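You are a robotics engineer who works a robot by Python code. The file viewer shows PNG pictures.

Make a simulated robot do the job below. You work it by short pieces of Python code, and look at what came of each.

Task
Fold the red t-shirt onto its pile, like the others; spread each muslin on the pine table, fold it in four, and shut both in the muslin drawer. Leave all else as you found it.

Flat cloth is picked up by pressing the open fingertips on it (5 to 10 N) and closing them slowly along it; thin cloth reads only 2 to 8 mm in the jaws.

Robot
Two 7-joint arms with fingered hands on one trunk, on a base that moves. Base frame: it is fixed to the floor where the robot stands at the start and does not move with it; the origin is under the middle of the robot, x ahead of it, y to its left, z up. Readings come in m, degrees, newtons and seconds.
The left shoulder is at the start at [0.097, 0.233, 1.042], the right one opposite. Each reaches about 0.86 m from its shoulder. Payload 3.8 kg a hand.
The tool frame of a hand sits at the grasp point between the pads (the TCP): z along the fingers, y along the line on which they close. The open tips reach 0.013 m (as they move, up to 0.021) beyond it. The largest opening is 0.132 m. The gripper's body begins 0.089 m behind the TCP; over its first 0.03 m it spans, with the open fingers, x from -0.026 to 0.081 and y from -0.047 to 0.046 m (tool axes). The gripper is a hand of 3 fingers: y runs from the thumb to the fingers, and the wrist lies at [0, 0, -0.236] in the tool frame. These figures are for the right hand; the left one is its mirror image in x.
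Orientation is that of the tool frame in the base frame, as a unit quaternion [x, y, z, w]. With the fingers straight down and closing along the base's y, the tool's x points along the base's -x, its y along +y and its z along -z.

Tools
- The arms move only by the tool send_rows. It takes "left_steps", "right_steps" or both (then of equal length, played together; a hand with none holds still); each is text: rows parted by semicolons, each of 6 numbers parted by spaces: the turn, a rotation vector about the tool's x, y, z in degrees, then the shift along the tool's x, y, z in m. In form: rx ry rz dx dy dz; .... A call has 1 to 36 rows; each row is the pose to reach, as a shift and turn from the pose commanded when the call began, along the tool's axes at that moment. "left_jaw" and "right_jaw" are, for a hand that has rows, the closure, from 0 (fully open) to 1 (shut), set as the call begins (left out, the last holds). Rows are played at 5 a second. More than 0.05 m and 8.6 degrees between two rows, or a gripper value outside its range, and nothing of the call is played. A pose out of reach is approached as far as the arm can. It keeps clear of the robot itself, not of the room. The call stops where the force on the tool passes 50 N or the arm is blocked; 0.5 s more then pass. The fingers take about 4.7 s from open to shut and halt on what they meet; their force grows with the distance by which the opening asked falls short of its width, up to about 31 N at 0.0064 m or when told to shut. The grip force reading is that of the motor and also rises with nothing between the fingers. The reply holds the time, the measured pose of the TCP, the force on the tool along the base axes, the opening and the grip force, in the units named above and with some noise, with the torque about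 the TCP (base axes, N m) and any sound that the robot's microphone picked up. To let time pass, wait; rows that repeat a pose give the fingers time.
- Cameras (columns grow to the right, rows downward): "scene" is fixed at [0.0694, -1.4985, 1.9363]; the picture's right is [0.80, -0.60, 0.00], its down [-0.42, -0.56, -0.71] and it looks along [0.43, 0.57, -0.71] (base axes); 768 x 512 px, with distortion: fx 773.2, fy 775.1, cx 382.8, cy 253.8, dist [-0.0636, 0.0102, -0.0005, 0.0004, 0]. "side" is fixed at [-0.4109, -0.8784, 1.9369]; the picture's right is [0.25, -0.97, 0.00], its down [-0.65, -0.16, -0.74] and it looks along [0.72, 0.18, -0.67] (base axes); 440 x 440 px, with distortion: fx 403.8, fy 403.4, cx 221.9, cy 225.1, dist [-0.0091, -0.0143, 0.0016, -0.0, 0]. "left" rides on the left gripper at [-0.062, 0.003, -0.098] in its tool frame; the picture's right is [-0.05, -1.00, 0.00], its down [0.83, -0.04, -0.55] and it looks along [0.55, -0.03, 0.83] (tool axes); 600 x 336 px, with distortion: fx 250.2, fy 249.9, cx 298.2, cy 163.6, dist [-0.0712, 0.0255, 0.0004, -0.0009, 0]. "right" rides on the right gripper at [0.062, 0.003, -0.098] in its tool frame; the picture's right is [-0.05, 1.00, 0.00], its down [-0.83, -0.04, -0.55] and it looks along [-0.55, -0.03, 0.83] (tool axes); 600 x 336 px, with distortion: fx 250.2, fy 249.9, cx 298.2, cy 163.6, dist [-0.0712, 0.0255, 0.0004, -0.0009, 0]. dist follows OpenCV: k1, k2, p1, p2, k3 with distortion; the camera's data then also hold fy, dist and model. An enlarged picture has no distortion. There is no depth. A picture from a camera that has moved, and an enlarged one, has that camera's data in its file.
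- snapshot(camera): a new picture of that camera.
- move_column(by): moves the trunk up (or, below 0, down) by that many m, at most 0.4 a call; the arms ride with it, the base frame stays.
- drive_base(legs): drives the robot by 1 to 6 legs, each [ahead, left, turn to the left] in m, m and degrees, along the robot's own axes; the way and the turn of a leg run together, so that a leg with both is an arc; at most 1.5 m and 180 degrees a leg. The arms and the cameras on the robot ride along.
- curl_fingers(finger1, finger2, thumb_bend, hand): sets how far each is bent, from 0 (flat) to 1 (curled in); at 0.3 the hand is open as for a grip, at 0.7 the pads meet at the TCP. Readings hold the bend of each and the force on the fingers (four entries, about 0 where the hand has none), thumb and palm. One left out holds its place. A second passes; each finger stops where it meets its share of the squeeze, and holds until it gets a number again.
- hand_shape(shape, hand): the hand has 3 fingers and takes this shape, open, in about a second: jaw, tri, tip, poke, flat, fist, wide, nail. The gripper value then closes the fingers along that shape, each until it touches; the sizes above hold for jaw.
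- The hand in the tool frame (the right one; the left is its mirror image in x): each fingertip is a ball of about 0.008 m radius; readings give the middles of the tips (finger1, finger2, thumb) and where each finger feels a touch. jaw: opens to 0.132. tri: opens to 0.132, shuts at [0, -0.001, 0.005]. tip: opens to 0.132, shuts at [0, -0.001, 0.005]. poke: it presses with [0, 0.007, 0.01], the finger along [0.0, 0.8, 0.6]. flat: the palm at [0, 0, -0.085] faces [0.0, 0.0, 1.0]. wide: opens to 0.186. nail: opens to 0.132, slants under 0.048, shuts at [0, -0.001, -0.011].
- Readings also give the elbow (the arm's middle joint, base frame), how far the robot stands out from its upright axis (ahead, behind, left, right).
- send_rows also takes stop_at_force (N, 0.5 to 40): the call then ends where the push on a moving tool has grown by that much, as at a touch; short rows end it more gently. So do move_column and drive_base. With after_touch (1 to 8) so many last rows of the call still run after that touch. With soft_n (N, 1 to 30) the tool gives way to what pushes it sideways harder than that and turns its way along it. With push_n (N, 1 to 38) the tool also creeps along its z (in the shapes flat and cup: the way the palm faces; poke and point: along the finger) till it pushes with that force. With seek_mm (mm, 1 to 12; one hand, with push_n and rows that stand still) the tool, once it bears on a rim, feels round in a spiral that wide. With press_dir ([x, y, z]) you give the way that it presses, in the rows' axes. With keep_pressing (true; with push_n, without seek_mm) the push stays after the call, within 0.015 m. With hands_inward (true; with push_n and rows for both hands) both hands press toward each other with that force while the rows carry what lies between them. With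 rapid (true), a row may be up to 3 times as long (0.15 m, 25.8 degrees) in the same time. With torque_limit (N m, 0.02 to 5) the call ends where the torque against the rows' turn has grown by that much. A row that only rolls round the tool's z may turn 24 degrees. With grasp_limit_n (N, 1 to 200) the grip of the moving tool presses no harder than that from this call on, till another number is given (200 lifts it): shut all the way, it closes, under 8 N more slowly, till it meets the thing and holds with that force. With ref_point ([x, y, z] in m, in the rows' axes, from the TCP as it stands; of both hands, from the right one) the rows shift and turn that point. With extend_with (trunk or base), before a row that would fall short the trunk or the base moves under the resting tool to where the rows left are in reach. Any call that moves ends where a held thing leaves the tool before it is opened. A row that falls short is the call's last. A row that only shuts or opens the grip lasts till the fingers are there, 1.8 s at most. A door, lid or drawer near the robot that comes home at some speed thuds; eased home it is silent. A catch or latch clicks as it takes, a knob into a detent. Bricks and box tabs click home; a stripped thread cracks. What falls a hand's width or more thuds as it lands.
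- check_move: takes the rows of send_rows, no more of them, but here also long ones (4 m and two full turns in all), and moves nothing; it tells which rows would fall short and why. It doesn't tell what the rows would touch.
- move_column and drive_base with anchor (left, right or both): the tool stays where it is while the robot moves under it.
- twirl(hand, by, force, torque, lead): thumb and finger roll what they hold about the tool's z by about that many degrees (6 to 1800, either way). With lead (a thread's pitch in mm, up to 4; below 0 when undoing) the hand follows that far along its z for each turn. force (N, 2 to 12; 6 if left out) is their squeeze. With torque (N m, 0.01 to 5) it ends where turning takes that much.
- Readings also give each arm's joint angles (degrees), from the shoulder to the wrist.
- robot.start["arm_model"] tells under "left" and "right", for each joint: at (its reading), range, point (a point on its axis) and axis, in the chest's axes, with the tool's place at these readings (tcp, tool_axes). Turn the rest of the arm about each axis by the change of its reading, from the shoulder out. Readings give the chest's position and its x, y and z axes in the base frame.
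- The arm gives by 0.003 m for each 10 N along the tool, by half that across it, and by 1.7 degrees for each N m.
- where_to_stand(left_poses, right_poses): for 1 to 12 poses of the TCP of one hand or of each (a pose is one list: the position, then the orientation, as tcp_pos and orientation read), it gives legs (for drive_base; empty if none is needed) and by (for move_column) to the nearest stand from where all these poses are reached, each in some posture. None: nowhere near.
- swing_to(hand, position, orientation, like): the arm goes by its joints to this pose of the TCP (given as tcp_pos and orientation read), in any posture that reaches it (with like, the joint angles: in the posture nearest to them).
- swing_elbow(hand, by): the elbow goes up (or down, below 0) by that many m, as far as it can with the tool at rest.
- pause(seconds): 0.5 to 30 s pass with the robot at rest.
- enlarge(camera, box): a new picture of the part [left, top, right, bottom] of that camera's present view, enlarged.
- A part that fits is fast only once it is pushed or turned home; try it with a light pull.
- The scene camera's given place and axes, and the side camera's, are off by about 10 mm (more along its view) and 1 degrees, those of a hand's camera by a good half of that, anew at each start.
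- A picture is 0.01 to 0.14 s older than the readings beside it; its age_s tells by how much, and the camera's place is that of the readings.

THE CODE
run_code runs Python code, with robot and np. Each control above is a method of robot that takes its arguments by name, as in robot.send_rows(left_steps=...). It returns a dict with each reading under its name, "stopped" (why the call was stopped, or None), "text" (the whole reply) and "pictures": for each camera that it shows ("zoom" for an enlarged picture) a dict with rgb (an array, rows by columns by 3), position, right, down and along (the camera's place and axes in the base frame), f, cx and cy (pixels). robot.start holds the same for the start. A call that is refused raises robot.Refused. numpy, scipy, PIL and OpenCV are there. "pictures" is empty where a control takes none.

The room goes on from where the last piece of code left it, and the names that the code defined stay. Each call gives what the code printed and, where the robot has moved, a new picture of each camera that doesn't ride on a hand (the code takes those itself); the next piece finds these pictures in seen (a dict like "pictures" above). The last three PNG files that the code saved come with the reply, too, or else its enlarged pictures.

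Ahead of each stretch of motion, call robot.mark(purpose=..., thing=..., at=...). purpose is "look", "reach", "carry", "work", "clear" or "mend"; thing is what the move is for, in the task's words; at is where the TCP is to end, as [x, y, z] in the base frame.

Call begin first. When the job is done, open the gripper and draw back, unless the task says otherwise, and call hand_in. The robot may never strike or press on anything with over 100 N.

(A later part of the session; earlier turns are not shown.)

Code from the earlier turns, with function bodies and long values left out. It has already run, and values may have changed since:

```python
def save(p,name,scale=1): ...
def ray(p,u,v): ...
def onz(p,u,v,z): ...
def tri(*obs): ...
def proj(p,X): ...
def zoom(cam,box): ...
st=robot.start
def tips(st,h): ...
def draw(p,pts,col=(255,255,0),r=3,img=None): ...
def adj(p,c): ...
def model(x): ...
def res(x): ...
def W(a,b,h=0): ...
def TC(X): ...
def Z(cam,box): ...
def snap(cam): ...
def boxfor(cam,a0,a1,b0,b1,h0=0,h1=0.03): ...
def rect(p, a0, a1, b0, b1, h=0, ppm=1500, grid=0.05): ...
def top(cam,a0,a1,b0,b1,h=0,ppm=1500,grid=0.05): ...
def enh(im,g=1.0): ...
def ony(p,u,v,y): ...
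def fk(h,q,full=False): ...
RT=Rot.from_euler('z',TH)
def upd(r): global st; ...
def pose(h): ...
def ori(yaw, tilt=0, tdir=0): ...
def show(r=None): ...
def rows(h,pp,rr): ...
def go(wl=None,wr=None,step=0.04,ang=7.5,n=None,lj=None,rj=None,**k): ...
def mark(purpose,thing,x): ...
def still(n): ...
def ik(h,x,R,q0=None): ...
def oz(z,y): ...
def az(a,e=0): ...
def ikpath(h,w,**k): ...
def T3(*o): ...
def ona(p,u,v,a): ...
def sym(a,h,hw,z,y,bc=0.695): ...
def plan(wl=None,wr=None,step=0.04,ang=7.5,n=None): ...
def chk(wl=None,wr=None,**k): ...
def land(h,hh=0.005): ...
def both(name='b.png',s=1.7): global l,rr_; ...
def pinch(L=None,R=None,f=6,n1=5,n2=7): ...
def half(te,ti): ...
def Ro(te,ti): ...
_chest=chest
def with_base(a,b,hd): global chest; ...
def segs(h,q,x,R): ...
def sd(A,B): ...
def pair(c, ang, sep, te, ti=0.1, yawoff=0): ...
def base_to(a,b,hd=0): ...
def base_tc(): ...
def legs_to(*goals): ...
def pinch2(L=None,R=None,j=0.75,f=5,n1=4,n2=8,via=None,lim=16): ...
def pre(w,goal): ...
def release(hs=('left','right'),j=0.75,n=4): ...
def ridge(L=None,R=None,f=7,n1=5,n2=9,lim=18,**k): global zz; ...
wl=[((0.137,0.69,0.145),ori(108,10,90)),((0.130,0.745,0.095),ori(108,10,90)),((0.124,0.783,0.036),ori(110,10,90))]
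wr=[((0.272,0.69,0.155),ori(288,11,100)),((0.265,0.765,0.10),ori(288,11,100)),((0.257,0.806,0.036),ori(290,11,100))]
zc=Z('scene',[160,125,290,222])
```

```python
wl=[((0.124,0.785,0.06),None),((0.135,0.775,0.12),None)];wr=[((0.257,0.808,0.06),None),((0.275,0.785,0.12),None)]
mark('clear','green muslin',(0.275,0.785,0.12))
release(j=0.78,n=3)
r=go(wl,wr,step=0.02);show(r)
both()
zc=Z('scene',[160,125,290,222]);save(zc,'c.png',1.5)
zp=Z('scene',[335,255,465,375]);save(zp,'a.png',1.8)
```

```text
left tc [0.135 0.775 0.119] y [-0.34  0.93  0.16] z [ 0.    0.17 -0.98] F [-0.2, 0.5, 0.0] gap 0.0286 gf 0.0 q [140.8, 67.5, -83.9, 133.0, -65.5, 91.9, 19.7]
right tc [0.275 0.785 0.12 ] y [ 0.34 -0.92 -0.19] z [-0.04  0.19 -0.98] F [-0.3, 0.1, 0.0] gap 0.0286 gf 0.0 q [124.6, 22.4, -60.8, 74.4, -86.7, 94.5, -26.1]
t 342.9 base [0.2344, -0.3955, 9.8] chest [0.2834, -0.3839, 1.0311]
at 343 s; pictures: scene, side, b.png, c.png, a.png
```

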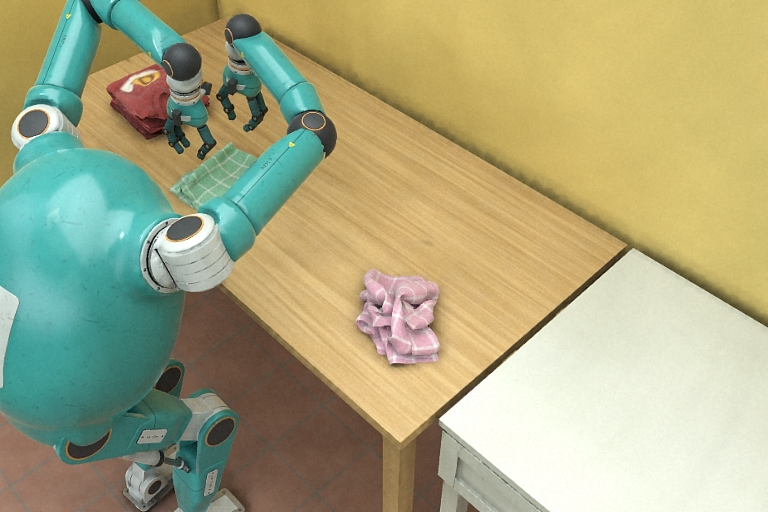

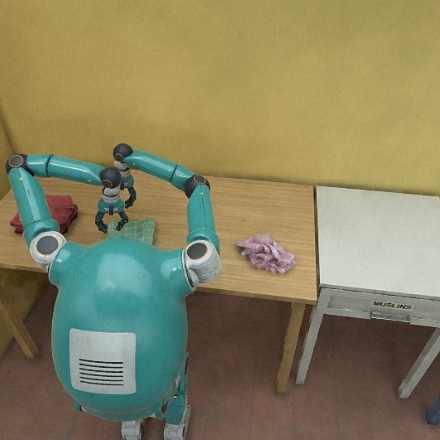

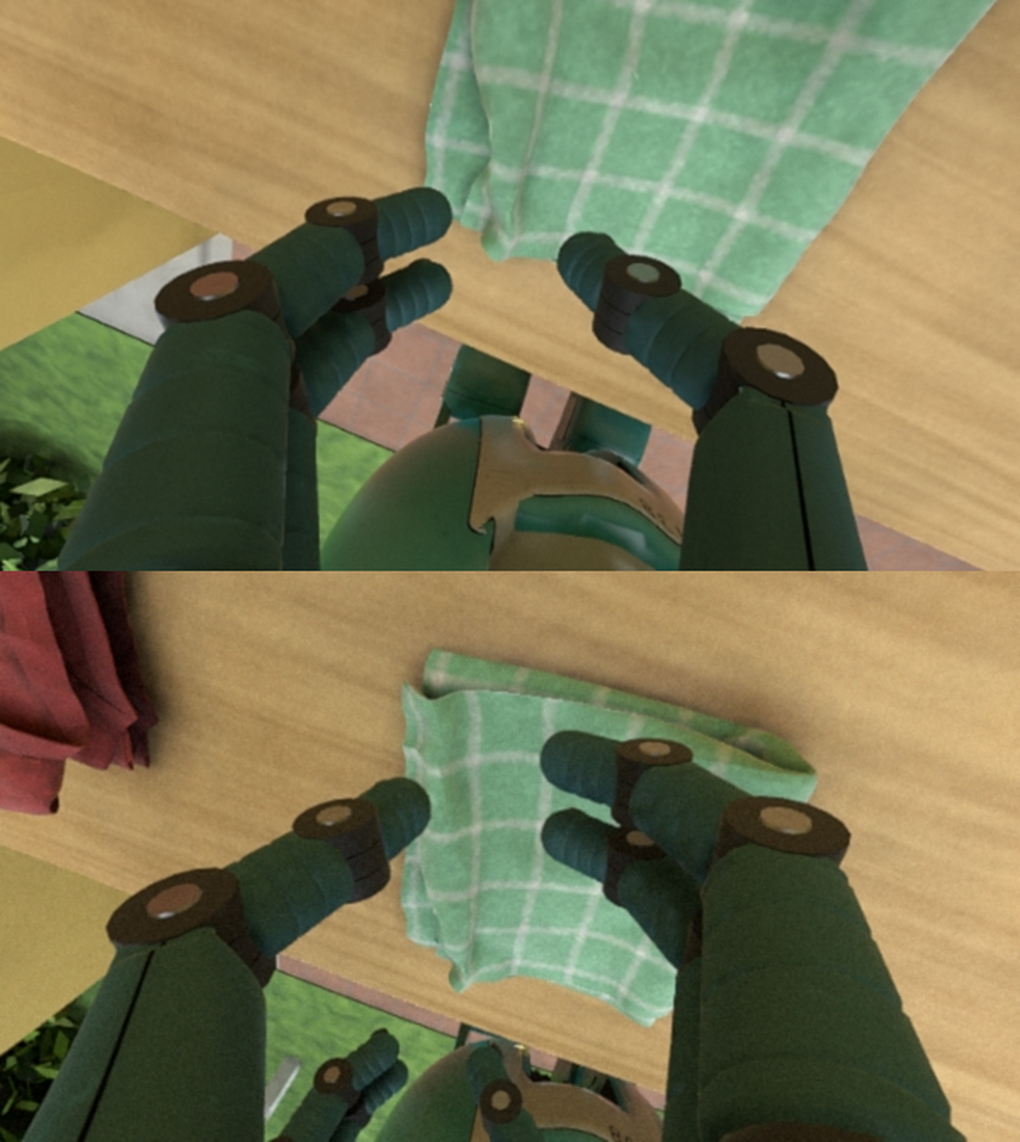

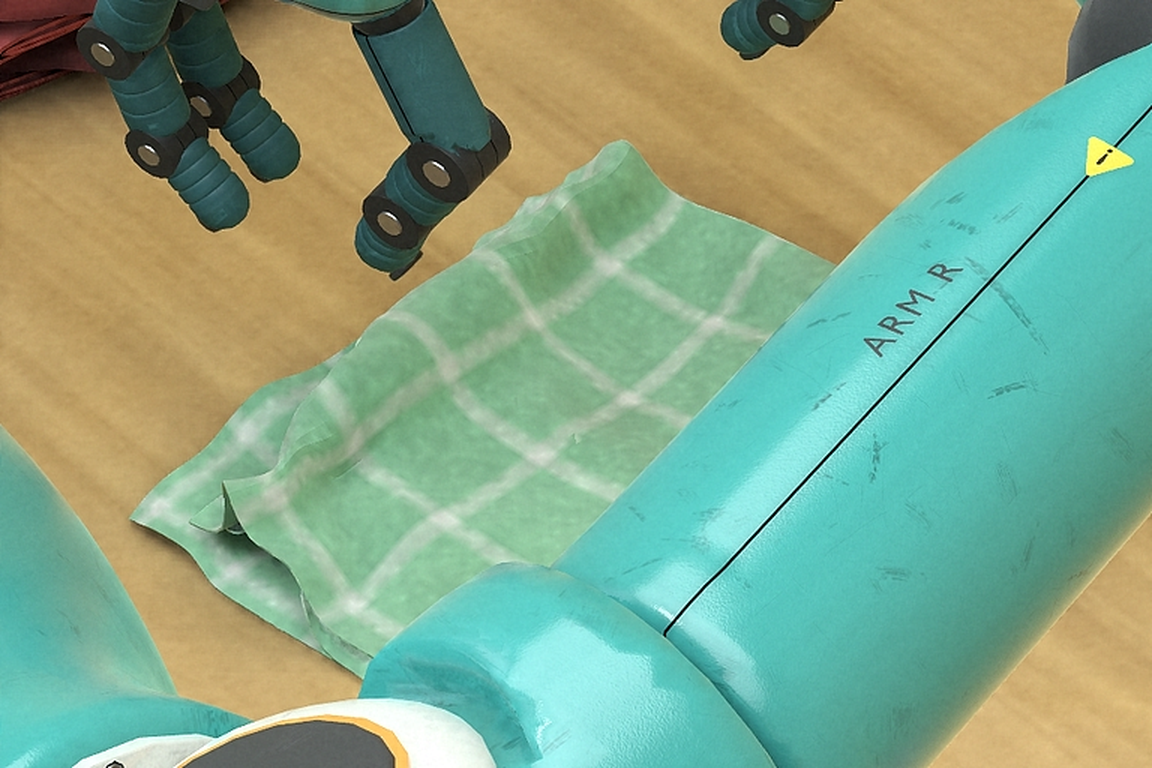

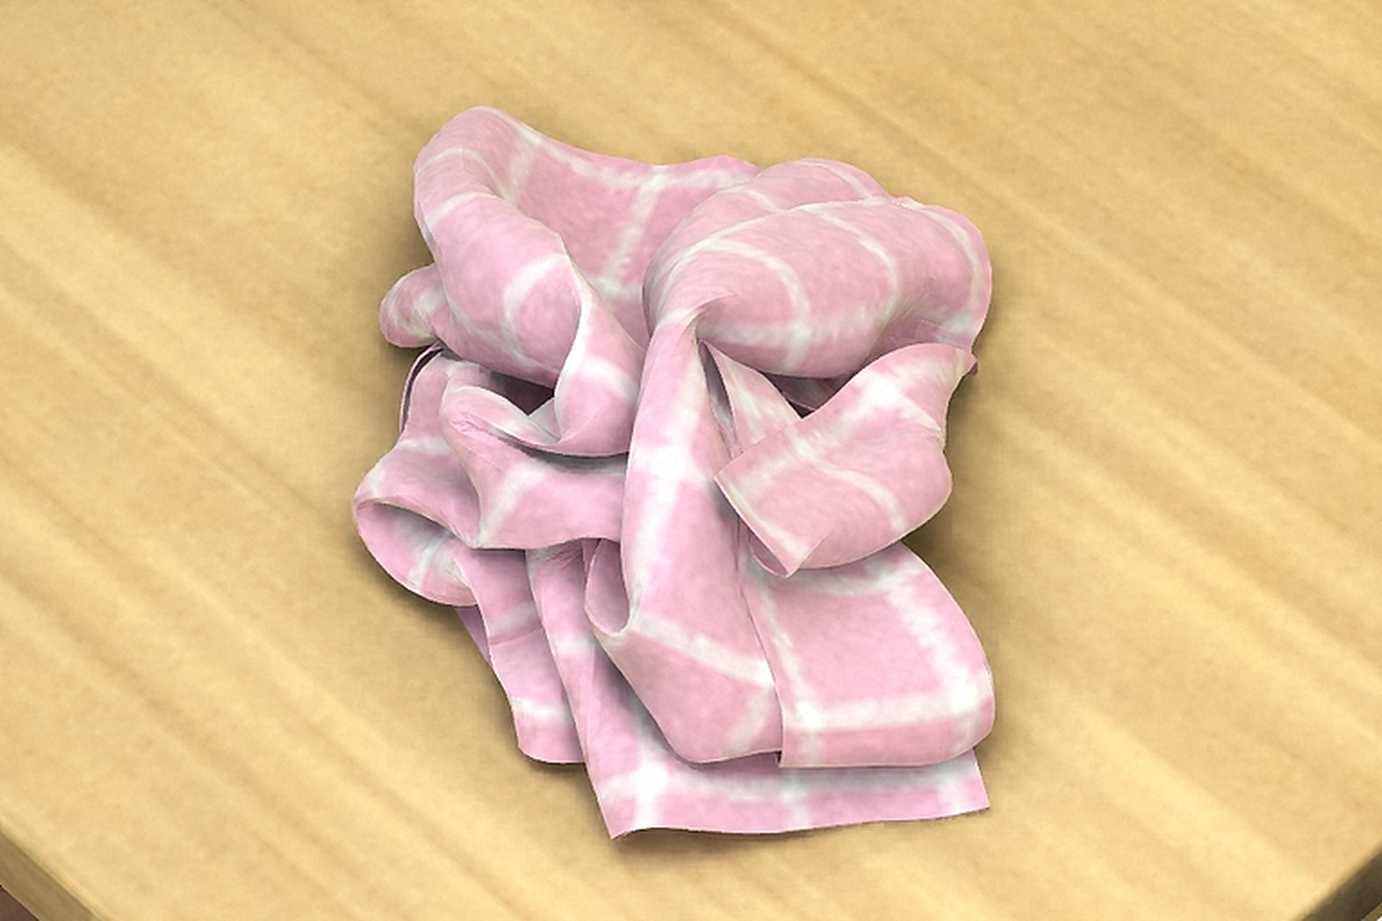

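```python
zq=Z('side',[230,222,302,286]);save(zq,'a.png',2.4)
pts=[W(0.171,0.071,0.002),W(0.099,0.125,0.005),W(0.1345,0.105,0.021),W(0.155,0.147,0.07),W(0.266,0.164,0.012),W(0.156,0.125,0.054)]
save(draw(zq,pts),'b.png',2.4)
zp2=Z('scene',[385,280,450,345]);save(zp2,'c.png',1.8)
```

```text
at 343 s; pictures: a.png, b.png, c.png
```

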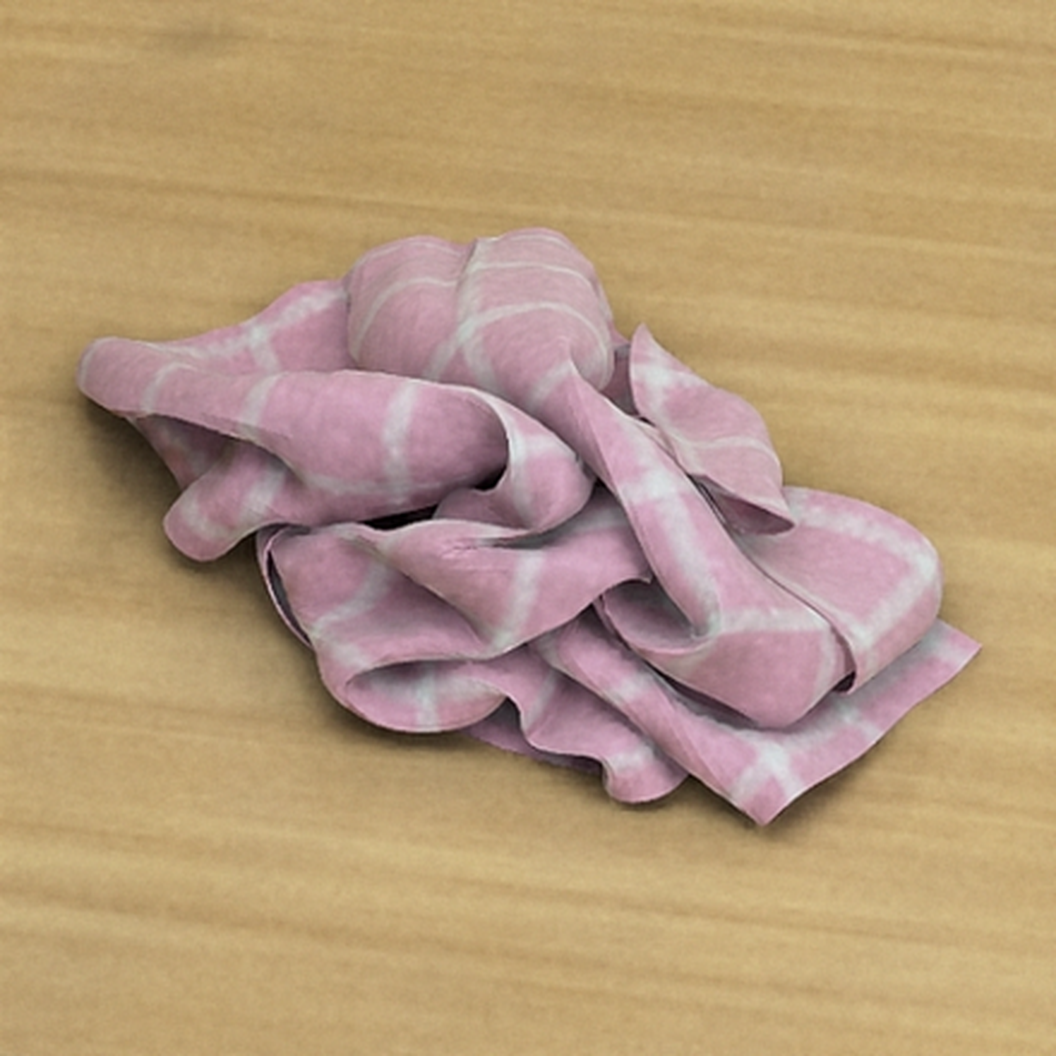

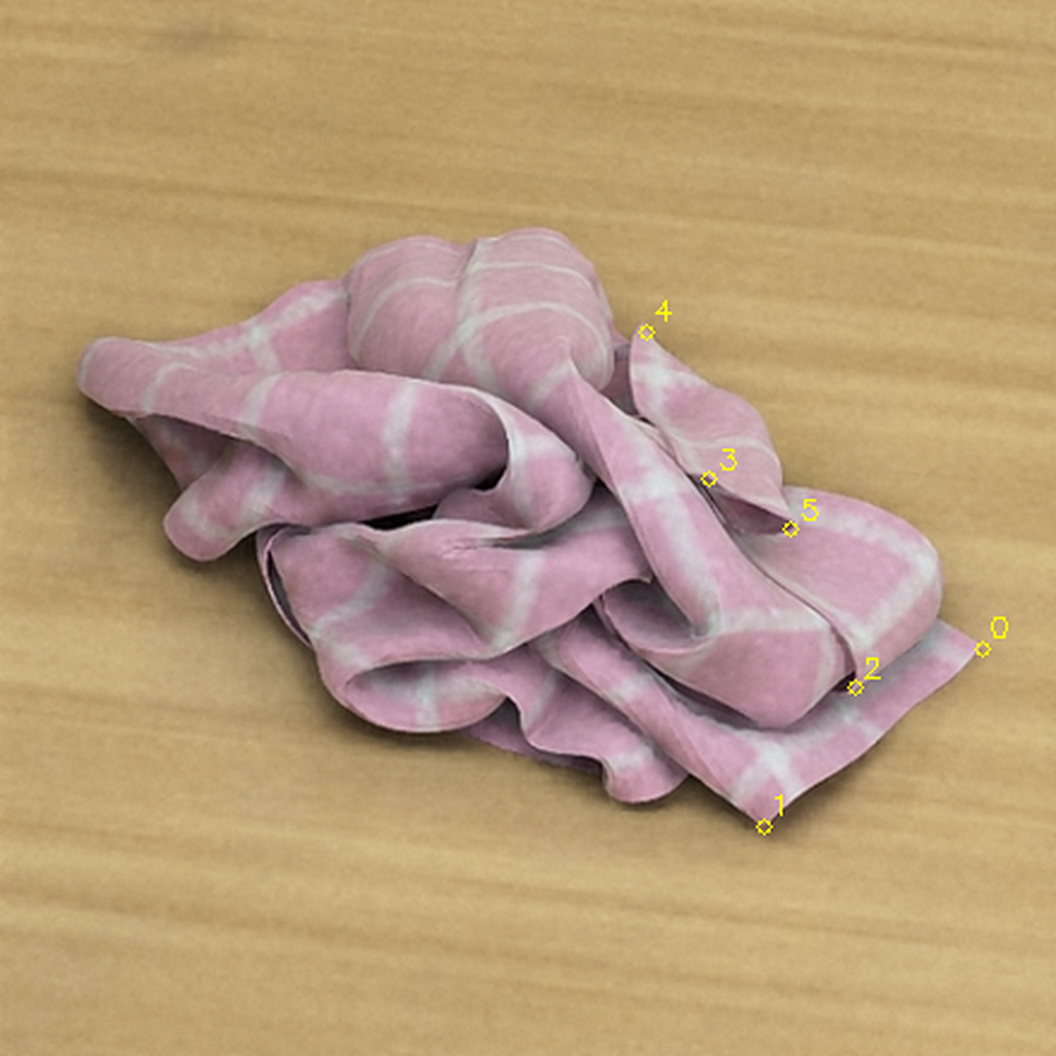

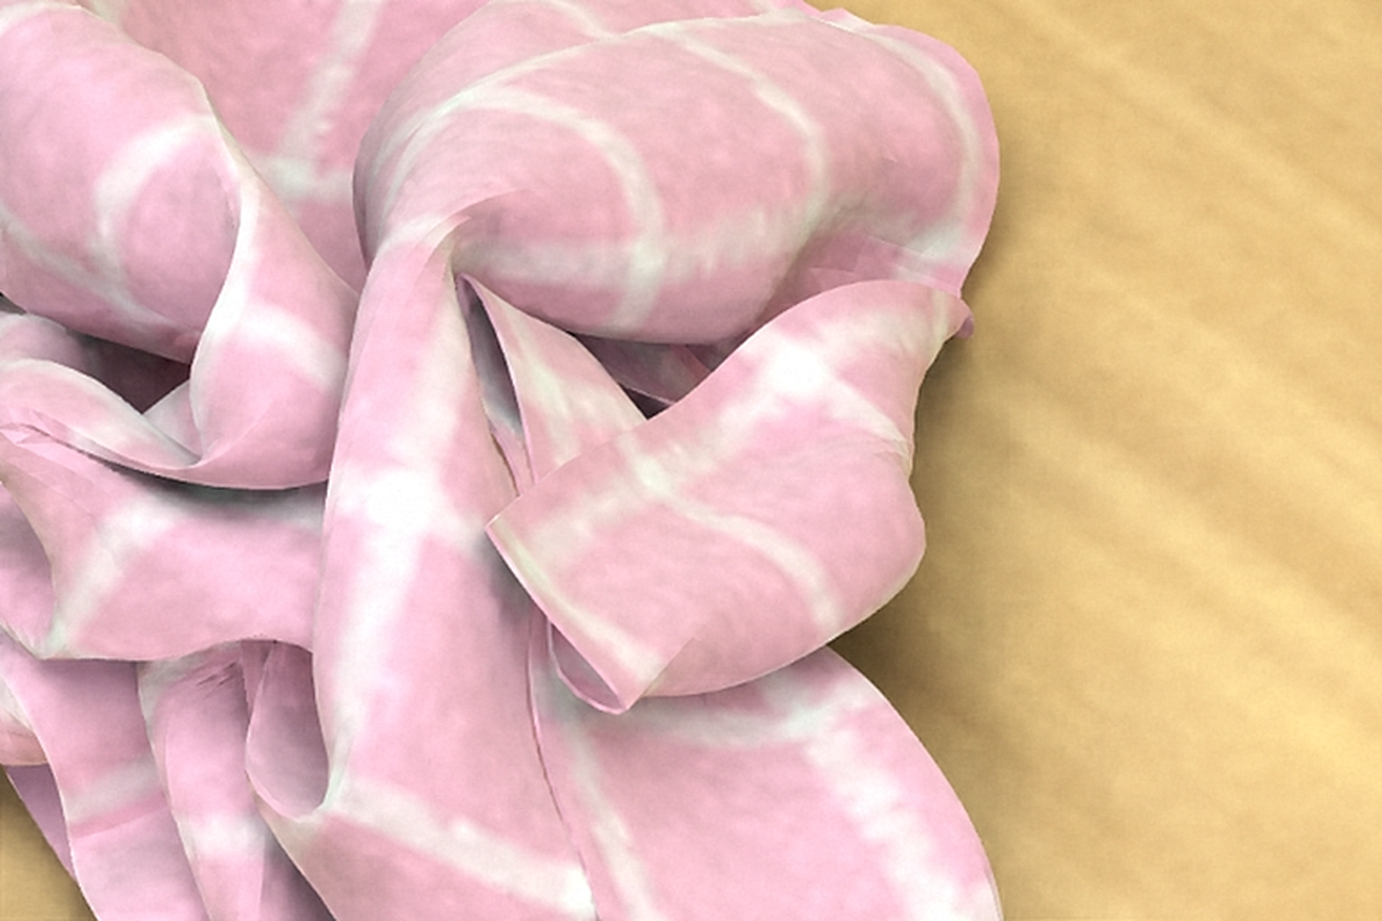

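```python
for n,a_,b_ in [('p4',(486,528),(705,478)),('p6',(622,711),(795,525)),('x1',(655,480),(690,447)),('x2',(798,372),(655,380)),('eBend',(965,305),(640,325)),('ridgeX',(398,505),(650,487)),('ridgeTop',(460,225),(570,350)),('ridgeEnd',(330,800),(715,632)),('lowX',(820,740),(800,500)),('ulow',(550,650),(735,525))]:print(n,T3((zp2,*a_,1.8),(zq,*b_,2.4)))
```

```text
p4 (array([0.1547, 0.1482, 0.0706]), [0.0004, 0.0004])
p6 (array([0.1553, 0.124 , 0.0558]), [0.0002, 0.0002])
x1 (array([0.1899, 0.1518, 0.047 ]), [0.0013, 0.0013])
x2 (array([0.2279, 0.1613, 0.0316]), [0.0005, 0.0005])
eBend (array([0.2667, 0.1655, 0.0128]), [0.0005, 0.0005])
ridgeX (array([0.1523, 0.1614, 0.067 ]), [0.0002, 0.0002])
ridgeTop (array([0.1865, 0.1842, 0.0774]), [0.0013, 0.0013])
ridgeEnd (array([0.1212, 0.1423, 0.0503]), [0.0004, 0.0004])
lowX (array([0.1901, 0.1203, 0.0269]), [0.0023, 0.0023])
ulow (array([0.1575, 0.1391, 0.052 ]), [0.0004, 0.0004])
at 343 s; pictures: none, as the robot has not moved
```

```python
n_=np.array([0.53,-0.33,0.78]);G=np.array([0.168,0.140,0.060])
for azm,el_ in [(0,-34),(0,-45),(15,-45),(-15,-45),(25,-40),(0,-55)]:
    z=az(azm,el_);R=oz(z,n_)
    w=[((0.25,0.45,0.2),ori(300,15,0)),(G-0.06*z,R),(G,R)]
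    print(azm,el_,ikpath('right',w[:2]),ikpath('right',w),chk(None,w))
```

```text
21 rows: right hand would fall short: row 14, 15, 16, 17, 18, 19, 20, 21 (row 14: joint 2, 4 at its end (1 is at the shoulder); short by 0.036 m and 5.0 degrees; another posture of the arm reaches the last pose; with extend_with the robot looks for a place from which the rows are in reach)
0 -34 (array([ 121.,  144.,  -90.,  141.,  -98.,   67., -124.]), 113.8, 18) (array([  88.,  144.,  -98.,  141., -161.,   18.,  -74.]), 109.9, 21) False
20 rows: right hand would fall short: row 14, 15, 16, 17, 18, 19, 20 (row 14: joint 2, 4 at its end (1 is at the shoulder); short by 0.021 m and 2.0 degrees; another posture of the arm reaches the last pose; with extend_with the robot looks for a place from which the rows are in reach)
0 -45 (array([ 130.,  144.,  -90.,  141.,  -94.,   77., -127.]), 84.9, 18) (array([  78.,  144.,  -91.,  141., -161.,   16.,  -70.]), 80.6, 20) False
21 rows: right hand would fall short: row 16, 17, 18, 19, 20, 21 (row 16: joint 2, 4 at its end (1 is at the shoulder); short by 0.037 m and 5.0 degrees; another posture of the arm reaches the last pose; with extend_with the robot looks for a place from which the rows are in reach)
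15 -45 (array([ 118.,  144.,  -91.,  118.,  -62.,   67., -169.]), 87.0, 18) (array([  90.,  144.,  -93.,  130.,  -64.,   20., -169.]), 85.0, 21) False
19 rows: right hand would fall short: row 13, 14, 15, 16, 17, 18, 19 (row 13: joint 2, 4 at its end (1 is at the shoulder); short by 0.008 m and 1.0 degrees; the last pose is in reach with the trunk moved by 0.05 m; with extend_with the robot looks for a place from which the rows are in reach)
-15 -45 (array([ 131.,  144.,  -90.,  141.,  -95.,   80., -123.]), 73.8, 18) (array([  97.,  144.,  -90.,  141., -115.,   39., -110.]), 70.5, 19) False
21 rows: right hand would fall short: row 15, 16, 17, 18, 19, 20, 21 (row 15: joint 2, 4 at its end (1 is at the shoulder); short by 0.016 m and 2.0 degrees; another posture of the arm reaches the last pose; with extend_with the robot looks for a place from which the rows are in reach)
25 -40 (array([ 127.,  144.,  -96.,  115.,  -63.,   72., -169.]), 95.5, 18) (array([  96.,  144.,  -97.,  131.,  -67.,   20., -169.]), 91.6, 21) False
20 rows: right hand would fall short: row 16, 17, 18, 19, 20 (row 16: joint 2, 4 at its end (1 is at the shoulder); short by 0.024 m and 3.0 degrees; another posture of the arm reaches the last pose; with extend_with the robot looks for a place from which the rows are in reach)
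0 -55 (array([ 133.,  144.,  -90.,  135.,  -87.,   82., -134.]), 58.0, 18) (array([ 103.,  144.,  -90.,  136.,  -92.,   45., -133.]), 54.9, 20) False
at 343 s; pictures: scene, side
```

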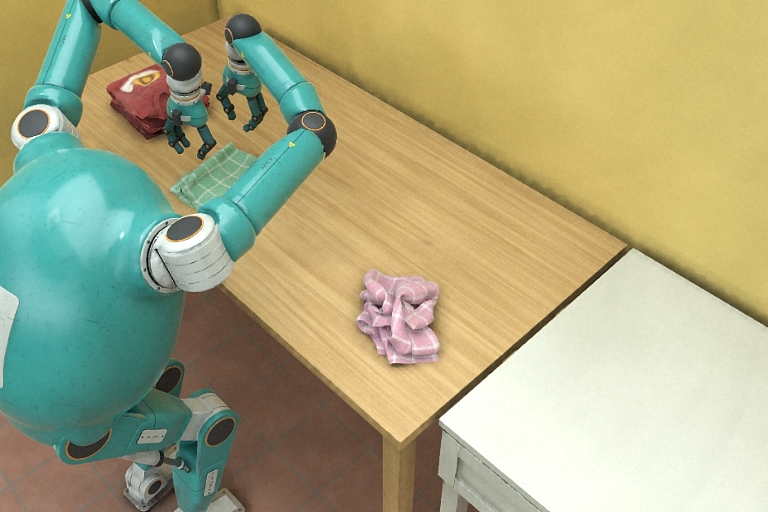

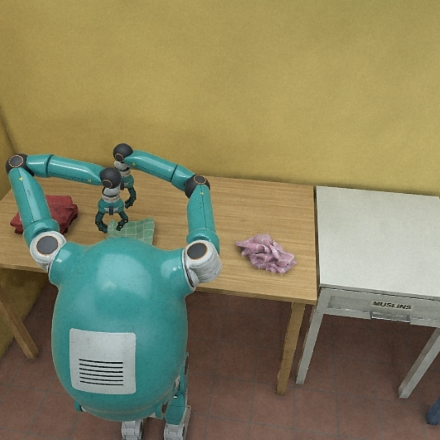

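```python
for bs in [(-0.42,0.30,0),(-0.40,0.28,3),(-0.45,0.28,3)]:
    with_base(*bs)
    for azm,el_ in [(0,-38),(10,-42)]:
        z=az(azm,el_);R=oz(z,n_)
        print(bs,azm,el_,ik('right',G-0.06*z,R,[120,70,-70,120,-85,80,-80]),ik('right',G,R,[120,70,-70,120,-85,80,-80]))
chest=_chest
```

```text
(-0.42, 0.3, 0) 0 -38 (array([ 111.,   76.,  -75.,  141., -139.,   86.,  -65.]), 0.0) (array([ 107.,   72.,  -78.,  131., -146.,   79.,  -67.]), 0.0)
(-0.42, 0.3, 0) 10 -42 (array([ 109.,   84.,  -71.,  139., -131.,   72.,  -74.]), 0.0) (array([ 105.,   78.,  -74.,  129., -138.,   67.,  -75.]), 0.0)
(-0.4, 0.28, 3) 0 -38 (array([  80.,   57.,  -35.,  141., -145.,  112.,  -85.]), 13.1) (array([ 107.,   73.,  -79.,  136., -146.,   85.,  -63.]), 0.0)
(-0.4, 0.28, 3) 10 -42 (array([  67.,   48.,  -12.,  141., -143.,  112., -104.]), 5.6) (array([ 104.,   80.,  -74.,  135., -139.,   72.,  -70.]), 0.0)
(-0.45, 0.28, 3) 0 -38 (array([ 111.,   75.,  -76.,  136., -139.,   86.,  -65.]), 0.0) (array([ 108.,   72.,  -79.,  126., -145.,   78.,  -68.]), 0.0)
(-0.45, 0.28, 3) 10 -42 (array([ 109.,   83.,  -72.,  134., -131.,   72.,  -74.]), 0.0) (array([ 105.,   77.,  -75.,  125., -137.,   67.,  -75.]), 0.0)
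at 343 s; pictures: none, as the robot has not moved
```

```python
zd=Z('side',[310,255,440,385]);save(zd,'a.png',2.4)
zd2=Z('scene',[420,400,660,512]);save(zd2,'c.png',1.6)
```

```text
at 343 s; pictures: a.png, c.png
```

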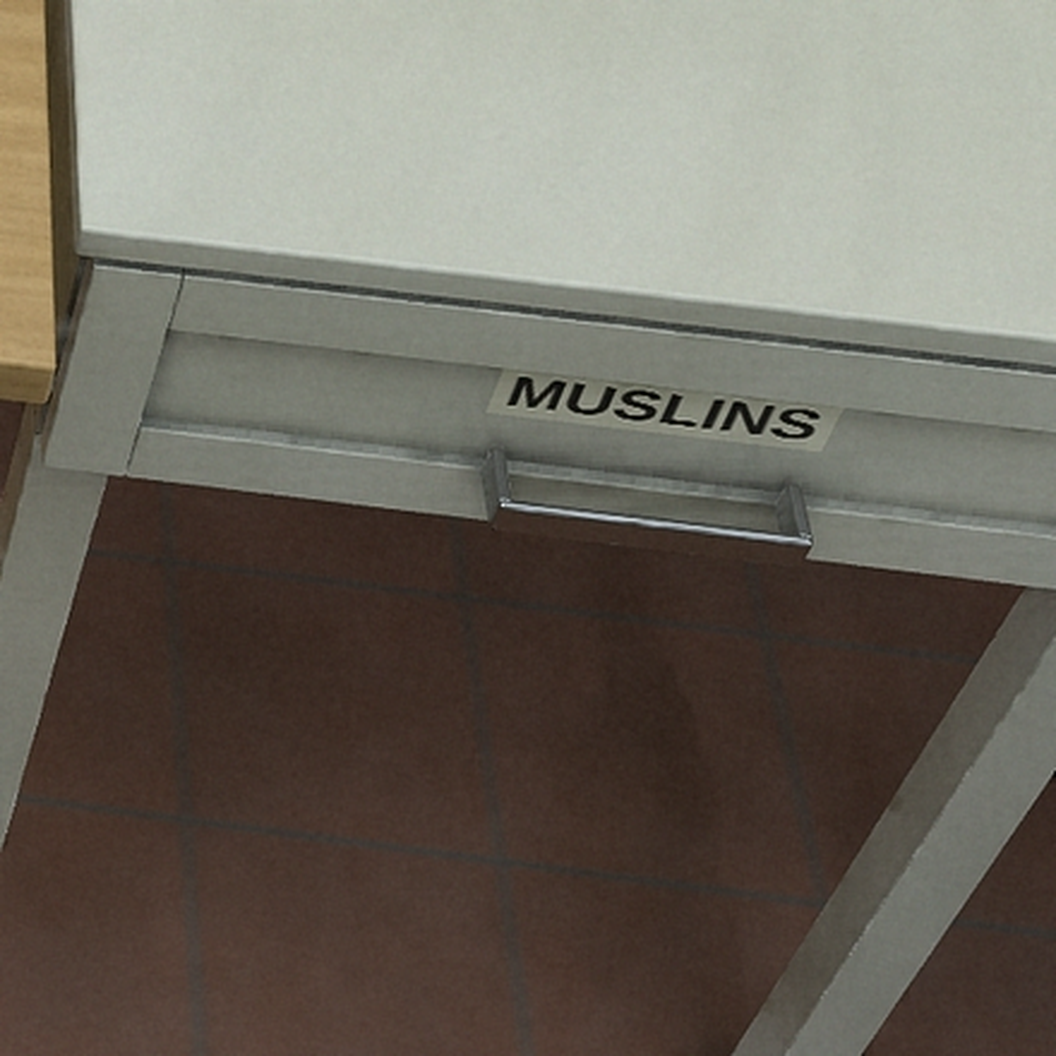

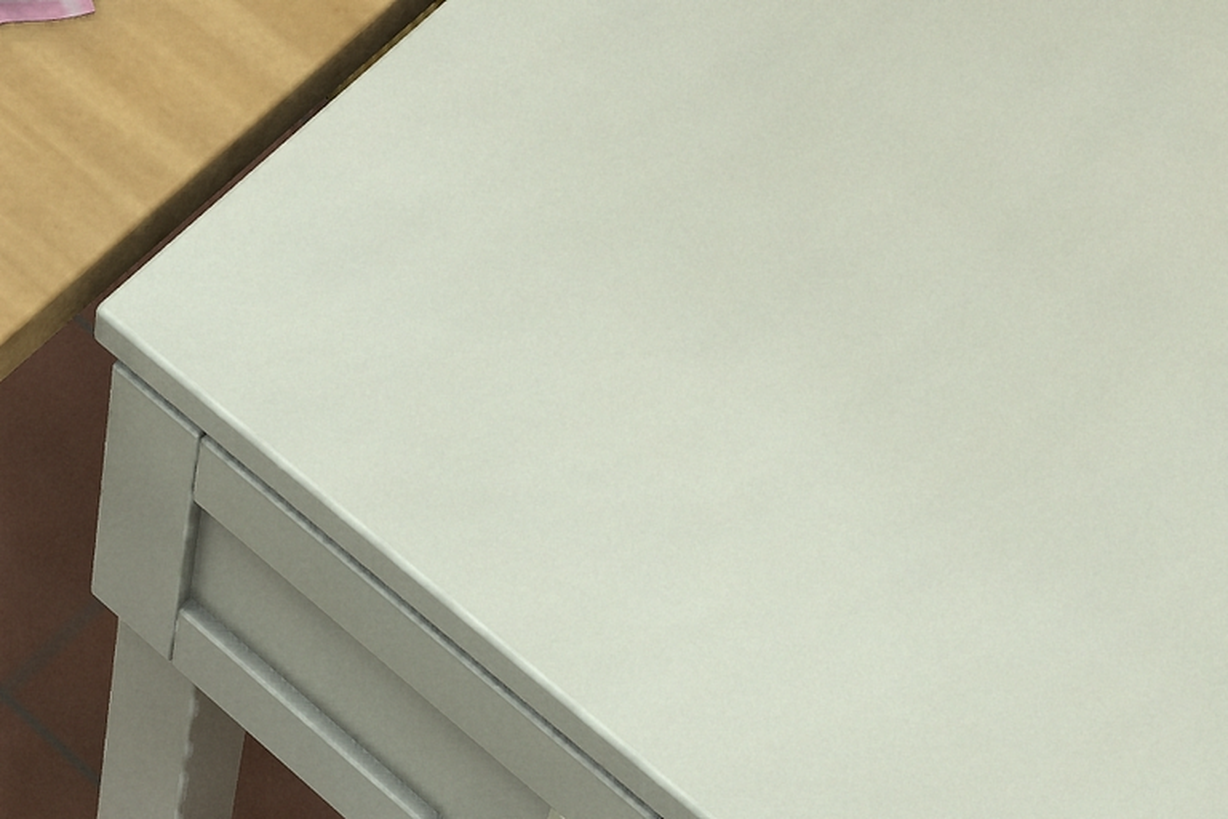

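```python
for n,a_,b_ in [('topcorner',(100,310),(80,232)),('frontTL',(115,365),(92,262)),('frontBL',(93,594),(47,468)),('stileT',(203,435),(183,273)),('stileB',(172,658),(127,474)),('panelTL',(196,503),(171,329)),('label',(551,808),(501,368))]:print(n,T3((zd2,*a_,1.6),(zd,*b_,2.4)))
for u,v in [(501,368),(845,407),(487,411),(828,452),(492,455),(795,487),(1056,587),(1056,372)]:print(u,v,ona(zd,u/2.4,v/2.4,0.078).round(3))
for u,v in [(502,503),(811,541)]:print(u,v,[ona(zd,u/2.4,v/2.4,a).round(3) for a in(0.03,0.04,0.05)])
goal=(-0.46,0.28,3)
mark('reach','pink muslin',(0.168,0.14,0.06))
r=upd(robot.drive_base(legs=legs_to(goal)));show(r);print(base_tc())
```

```text
topcorner (array([ 0.083 , -0.0138, -0.0042]), [0.0002, 0.0002])
frontTL (array([ 0.0826, -0.023 , -0.0253]), [0.001, 0.001])
frontBL (array([ 0.0797, -0.0252, -0.1765]), [0.0002, 0.0002])
stileT (array([ 0.0824, -0.0633, -0.0243]), [0.0002, 0.0002])
stileB (array([ 0.0809, -0.0633, -0.1753]), [0.0002, 0.0002])
panelTL (array([ 0.0811, -0.0649, -0.0638]), [0.0006, 0.0006])
label (array([ 0.0867, -0.2167, -0.0733]), [0.002, 0.002])
501 368 [ 0.078 -0.212 -0.06 ]
845 407 [ 0.078 -0.362 -0.059]
487 411 [ 0.078 -0.213 -0.092]
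828 452 [ 0.078 -0.365 -0.093]
492 455 [ 0.078 -0.223 -0.124]
795 487 [ 0.078 -0.358 -0.121]
1056 587 [ 0.078 -0.492 -0.173]
1056 372 [ 0.078 -0.439 -0.019]
502 503 [array([ 0.03 , -0.215, -0.096]), array([ 0.04 , -0.219, -0.109]), array([ 0.05 , -0.224, -0.122])]
811 541 [array([ 0.03 , -0.349, -0.097]), array([ 0.04 , -0.355, -0.11 ]), array([ 0.05 , -0.361, -0.123])]
left tc [-0.123  0.443  0.12 ] y [-0.33  0.93  0.16] z [ 0.01  0.18 -0.98] F [-0.2, 0.4, 0.2] gap 0.0286 gf 0.0 q [140.8, 67.5, -83.9, 133.1, -65.5, 91.9, 19.7]
right tc [0.017 0.453 0.12 ] y [ 0.33 -0.92 -0.19] z [-0.03  0.19 -0.98] F [-0.3, -0.1, 0.1] gap 0.0286 gf 0.0 q [124.6, 22.3, -60.8, 74.2, -86.7, 94.5, -26.1]
t 346.5 base [0.0187, -0.7488, 9.3] chest [0.0619, -0.7381, 1.0311]
(array([-0.459,  0.279]), np.float64(3.0))
at 346 s; pictures: scene, side
```

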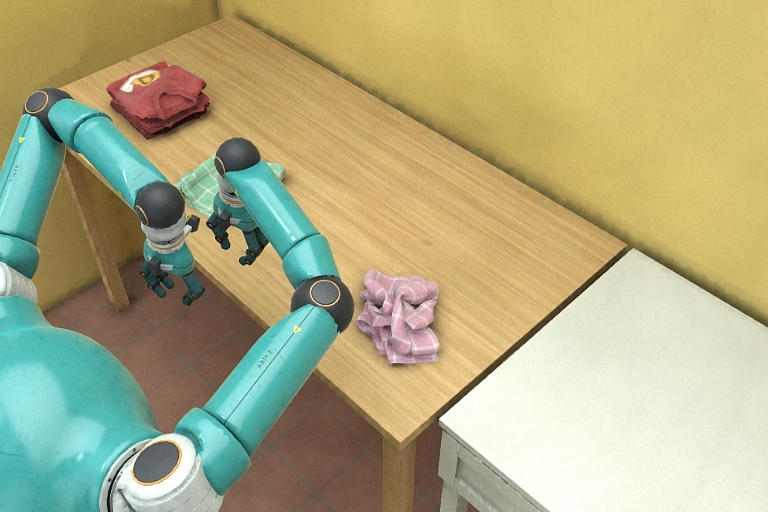

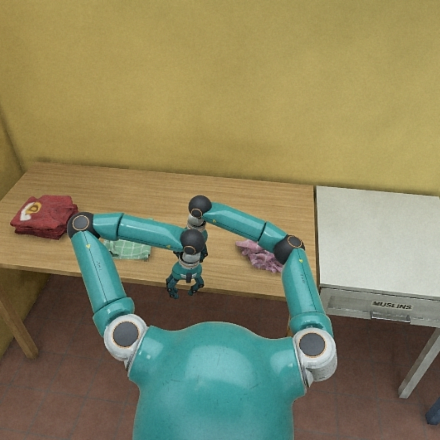

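```python
zg=az(3,-38);Rg=oz(zg,[0.53,-0.3,0.78]);yv=RT.inv().apply(Rg.apply([0,1,0]));F=np.array([0.165,0.138,0.058]);G=F+0.008*yv-0.004*zg;print(G,yv)
wr=[((0.06,0.28,0.15),ori(315,28,10)),(G-0.05*zg,Rg)]
wl=[((-0.04,0.47,0.15),ori(140,15,-30)),((0.08,0.41,0.17),ori(180,40,-60))]
if chk(wl+[(None,None)],wr+[(G,Rg)]):
    mark('reach','pink muslin',G)
    r=go(wl,wr,lj=0.72,rj=0.83);show(r)
both()
zp=Z('scene',[335,255,465,375]);save(zp,'a.png',1.5)
```

```text
[0.1666 0.1354 0.0664] [ 0.5974 -0.3009  0.7434]
14 rows: every row is in reach
left tc [0.08 0.41 0.17] y [-0.94 -0.1  -0.32] z [ 0.32 -0.56 -0.77] F [-0.5, 0.1, 0.4] gap 0.0361 gf 0.0 q [127.6, 81.8, -81.1, 111.0, -67.8, 51.5, 52.8]
right tc [0.127 0.133 0.097] y [ 0.6  -0.3   0.74] z [ 0.78  0.04 -0.62] F [0.3, -0.3, -0.2] gap 0.0229 gf 0.1 q [108.1, 77.2, -73.1, 132.4, -139.0, 78.8, -72.1]
t 349.5 base [0.0187, -0.749, 9.3] chest [0.062, -0.7381, 1.031]
at 349 s; pictures: scene, side, b.png, a.png
```

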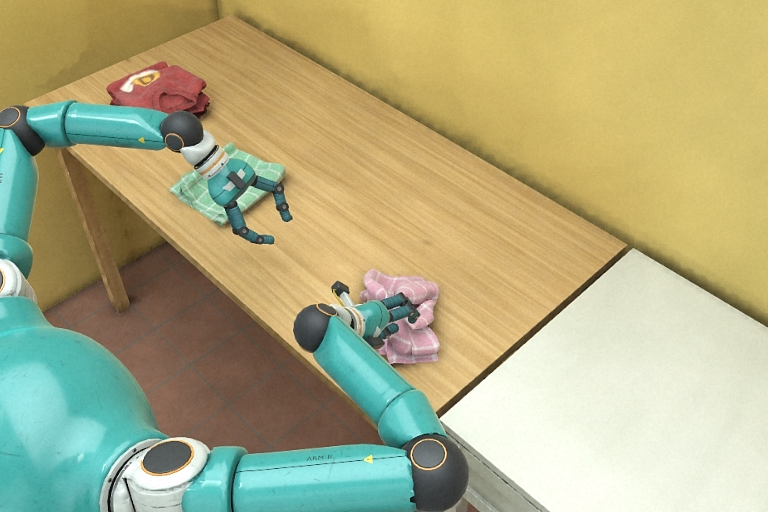

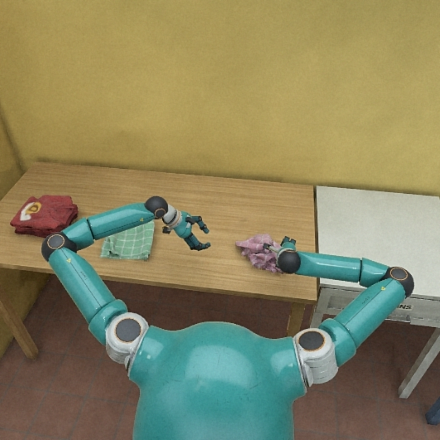

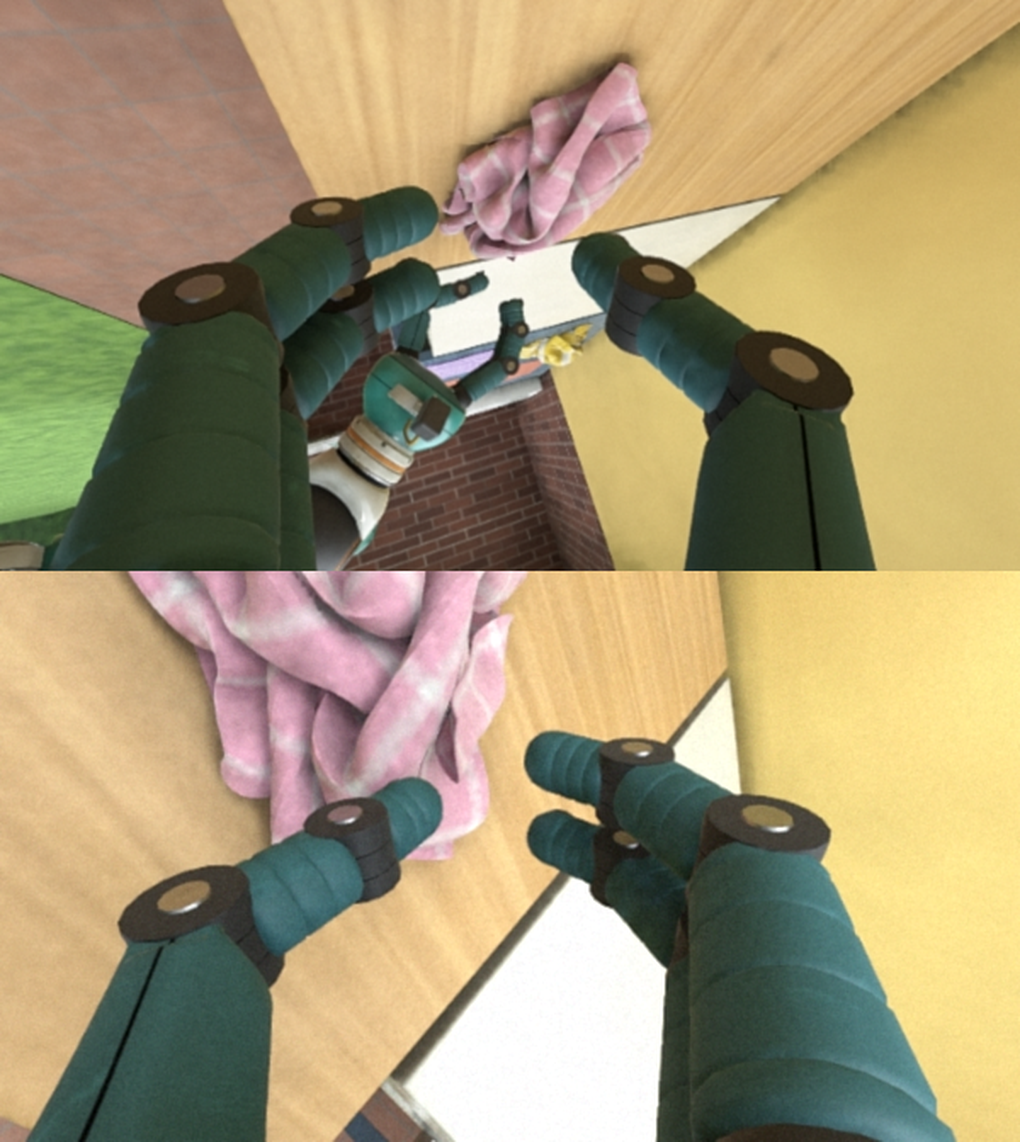

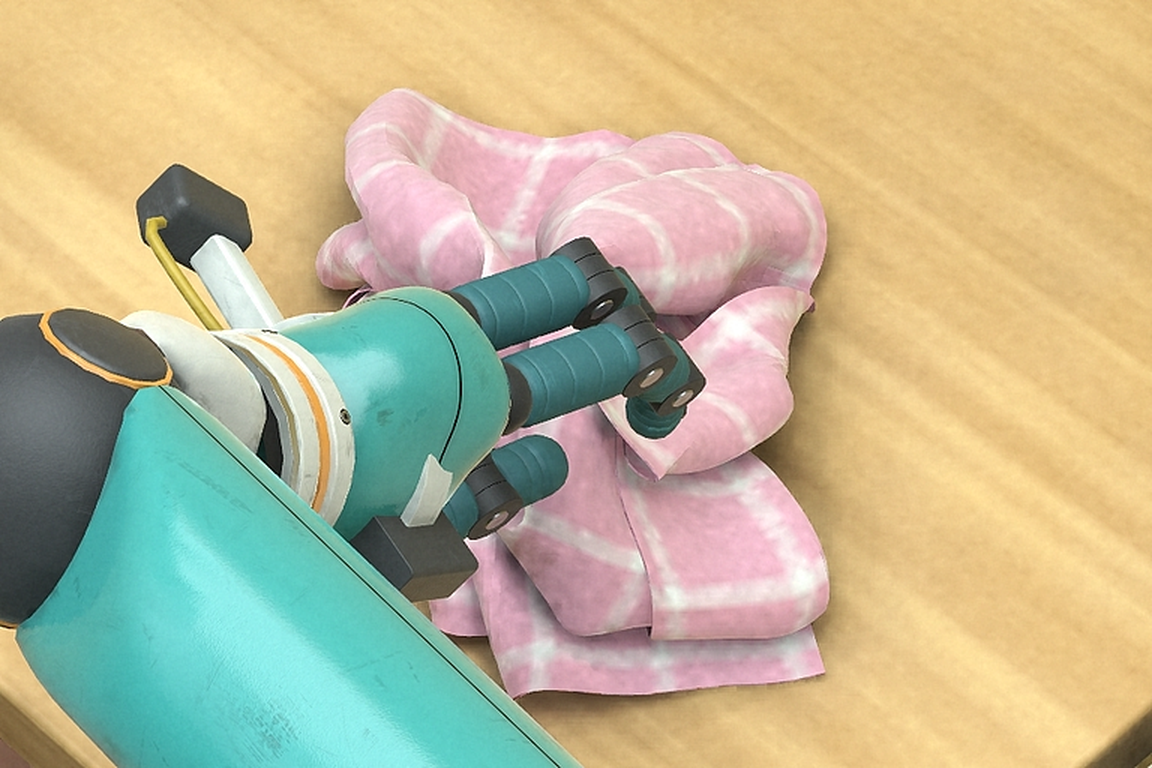

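```python
zr=zoom('right',[210,10,350,160])
P,R=pose('right');tp=np.array(st['right_fingertips'])
pts=[W(0.1547,0.1482,0.0706),W(0.1553,0.124,0.0558),W(0.1575,0.1391,0.052),W(*G)+R.apply(tp[2]),W(*G)+R.apply(tp[0]),W(*G)+R.apply(tp[1]),P+R.apply(tp[2])]
save(draw(zr,pts),'a.png',2.2)
zl=zoom('left',[240,110,350,210]);save(draw(zl,pts),'b.png',2)
zp=Z('scene',[375,285,440,350]);save(draw(zp,pts),'c.png',1.5)
```

```text
at 349 s; pictures: a.png, b.png, c.png
```

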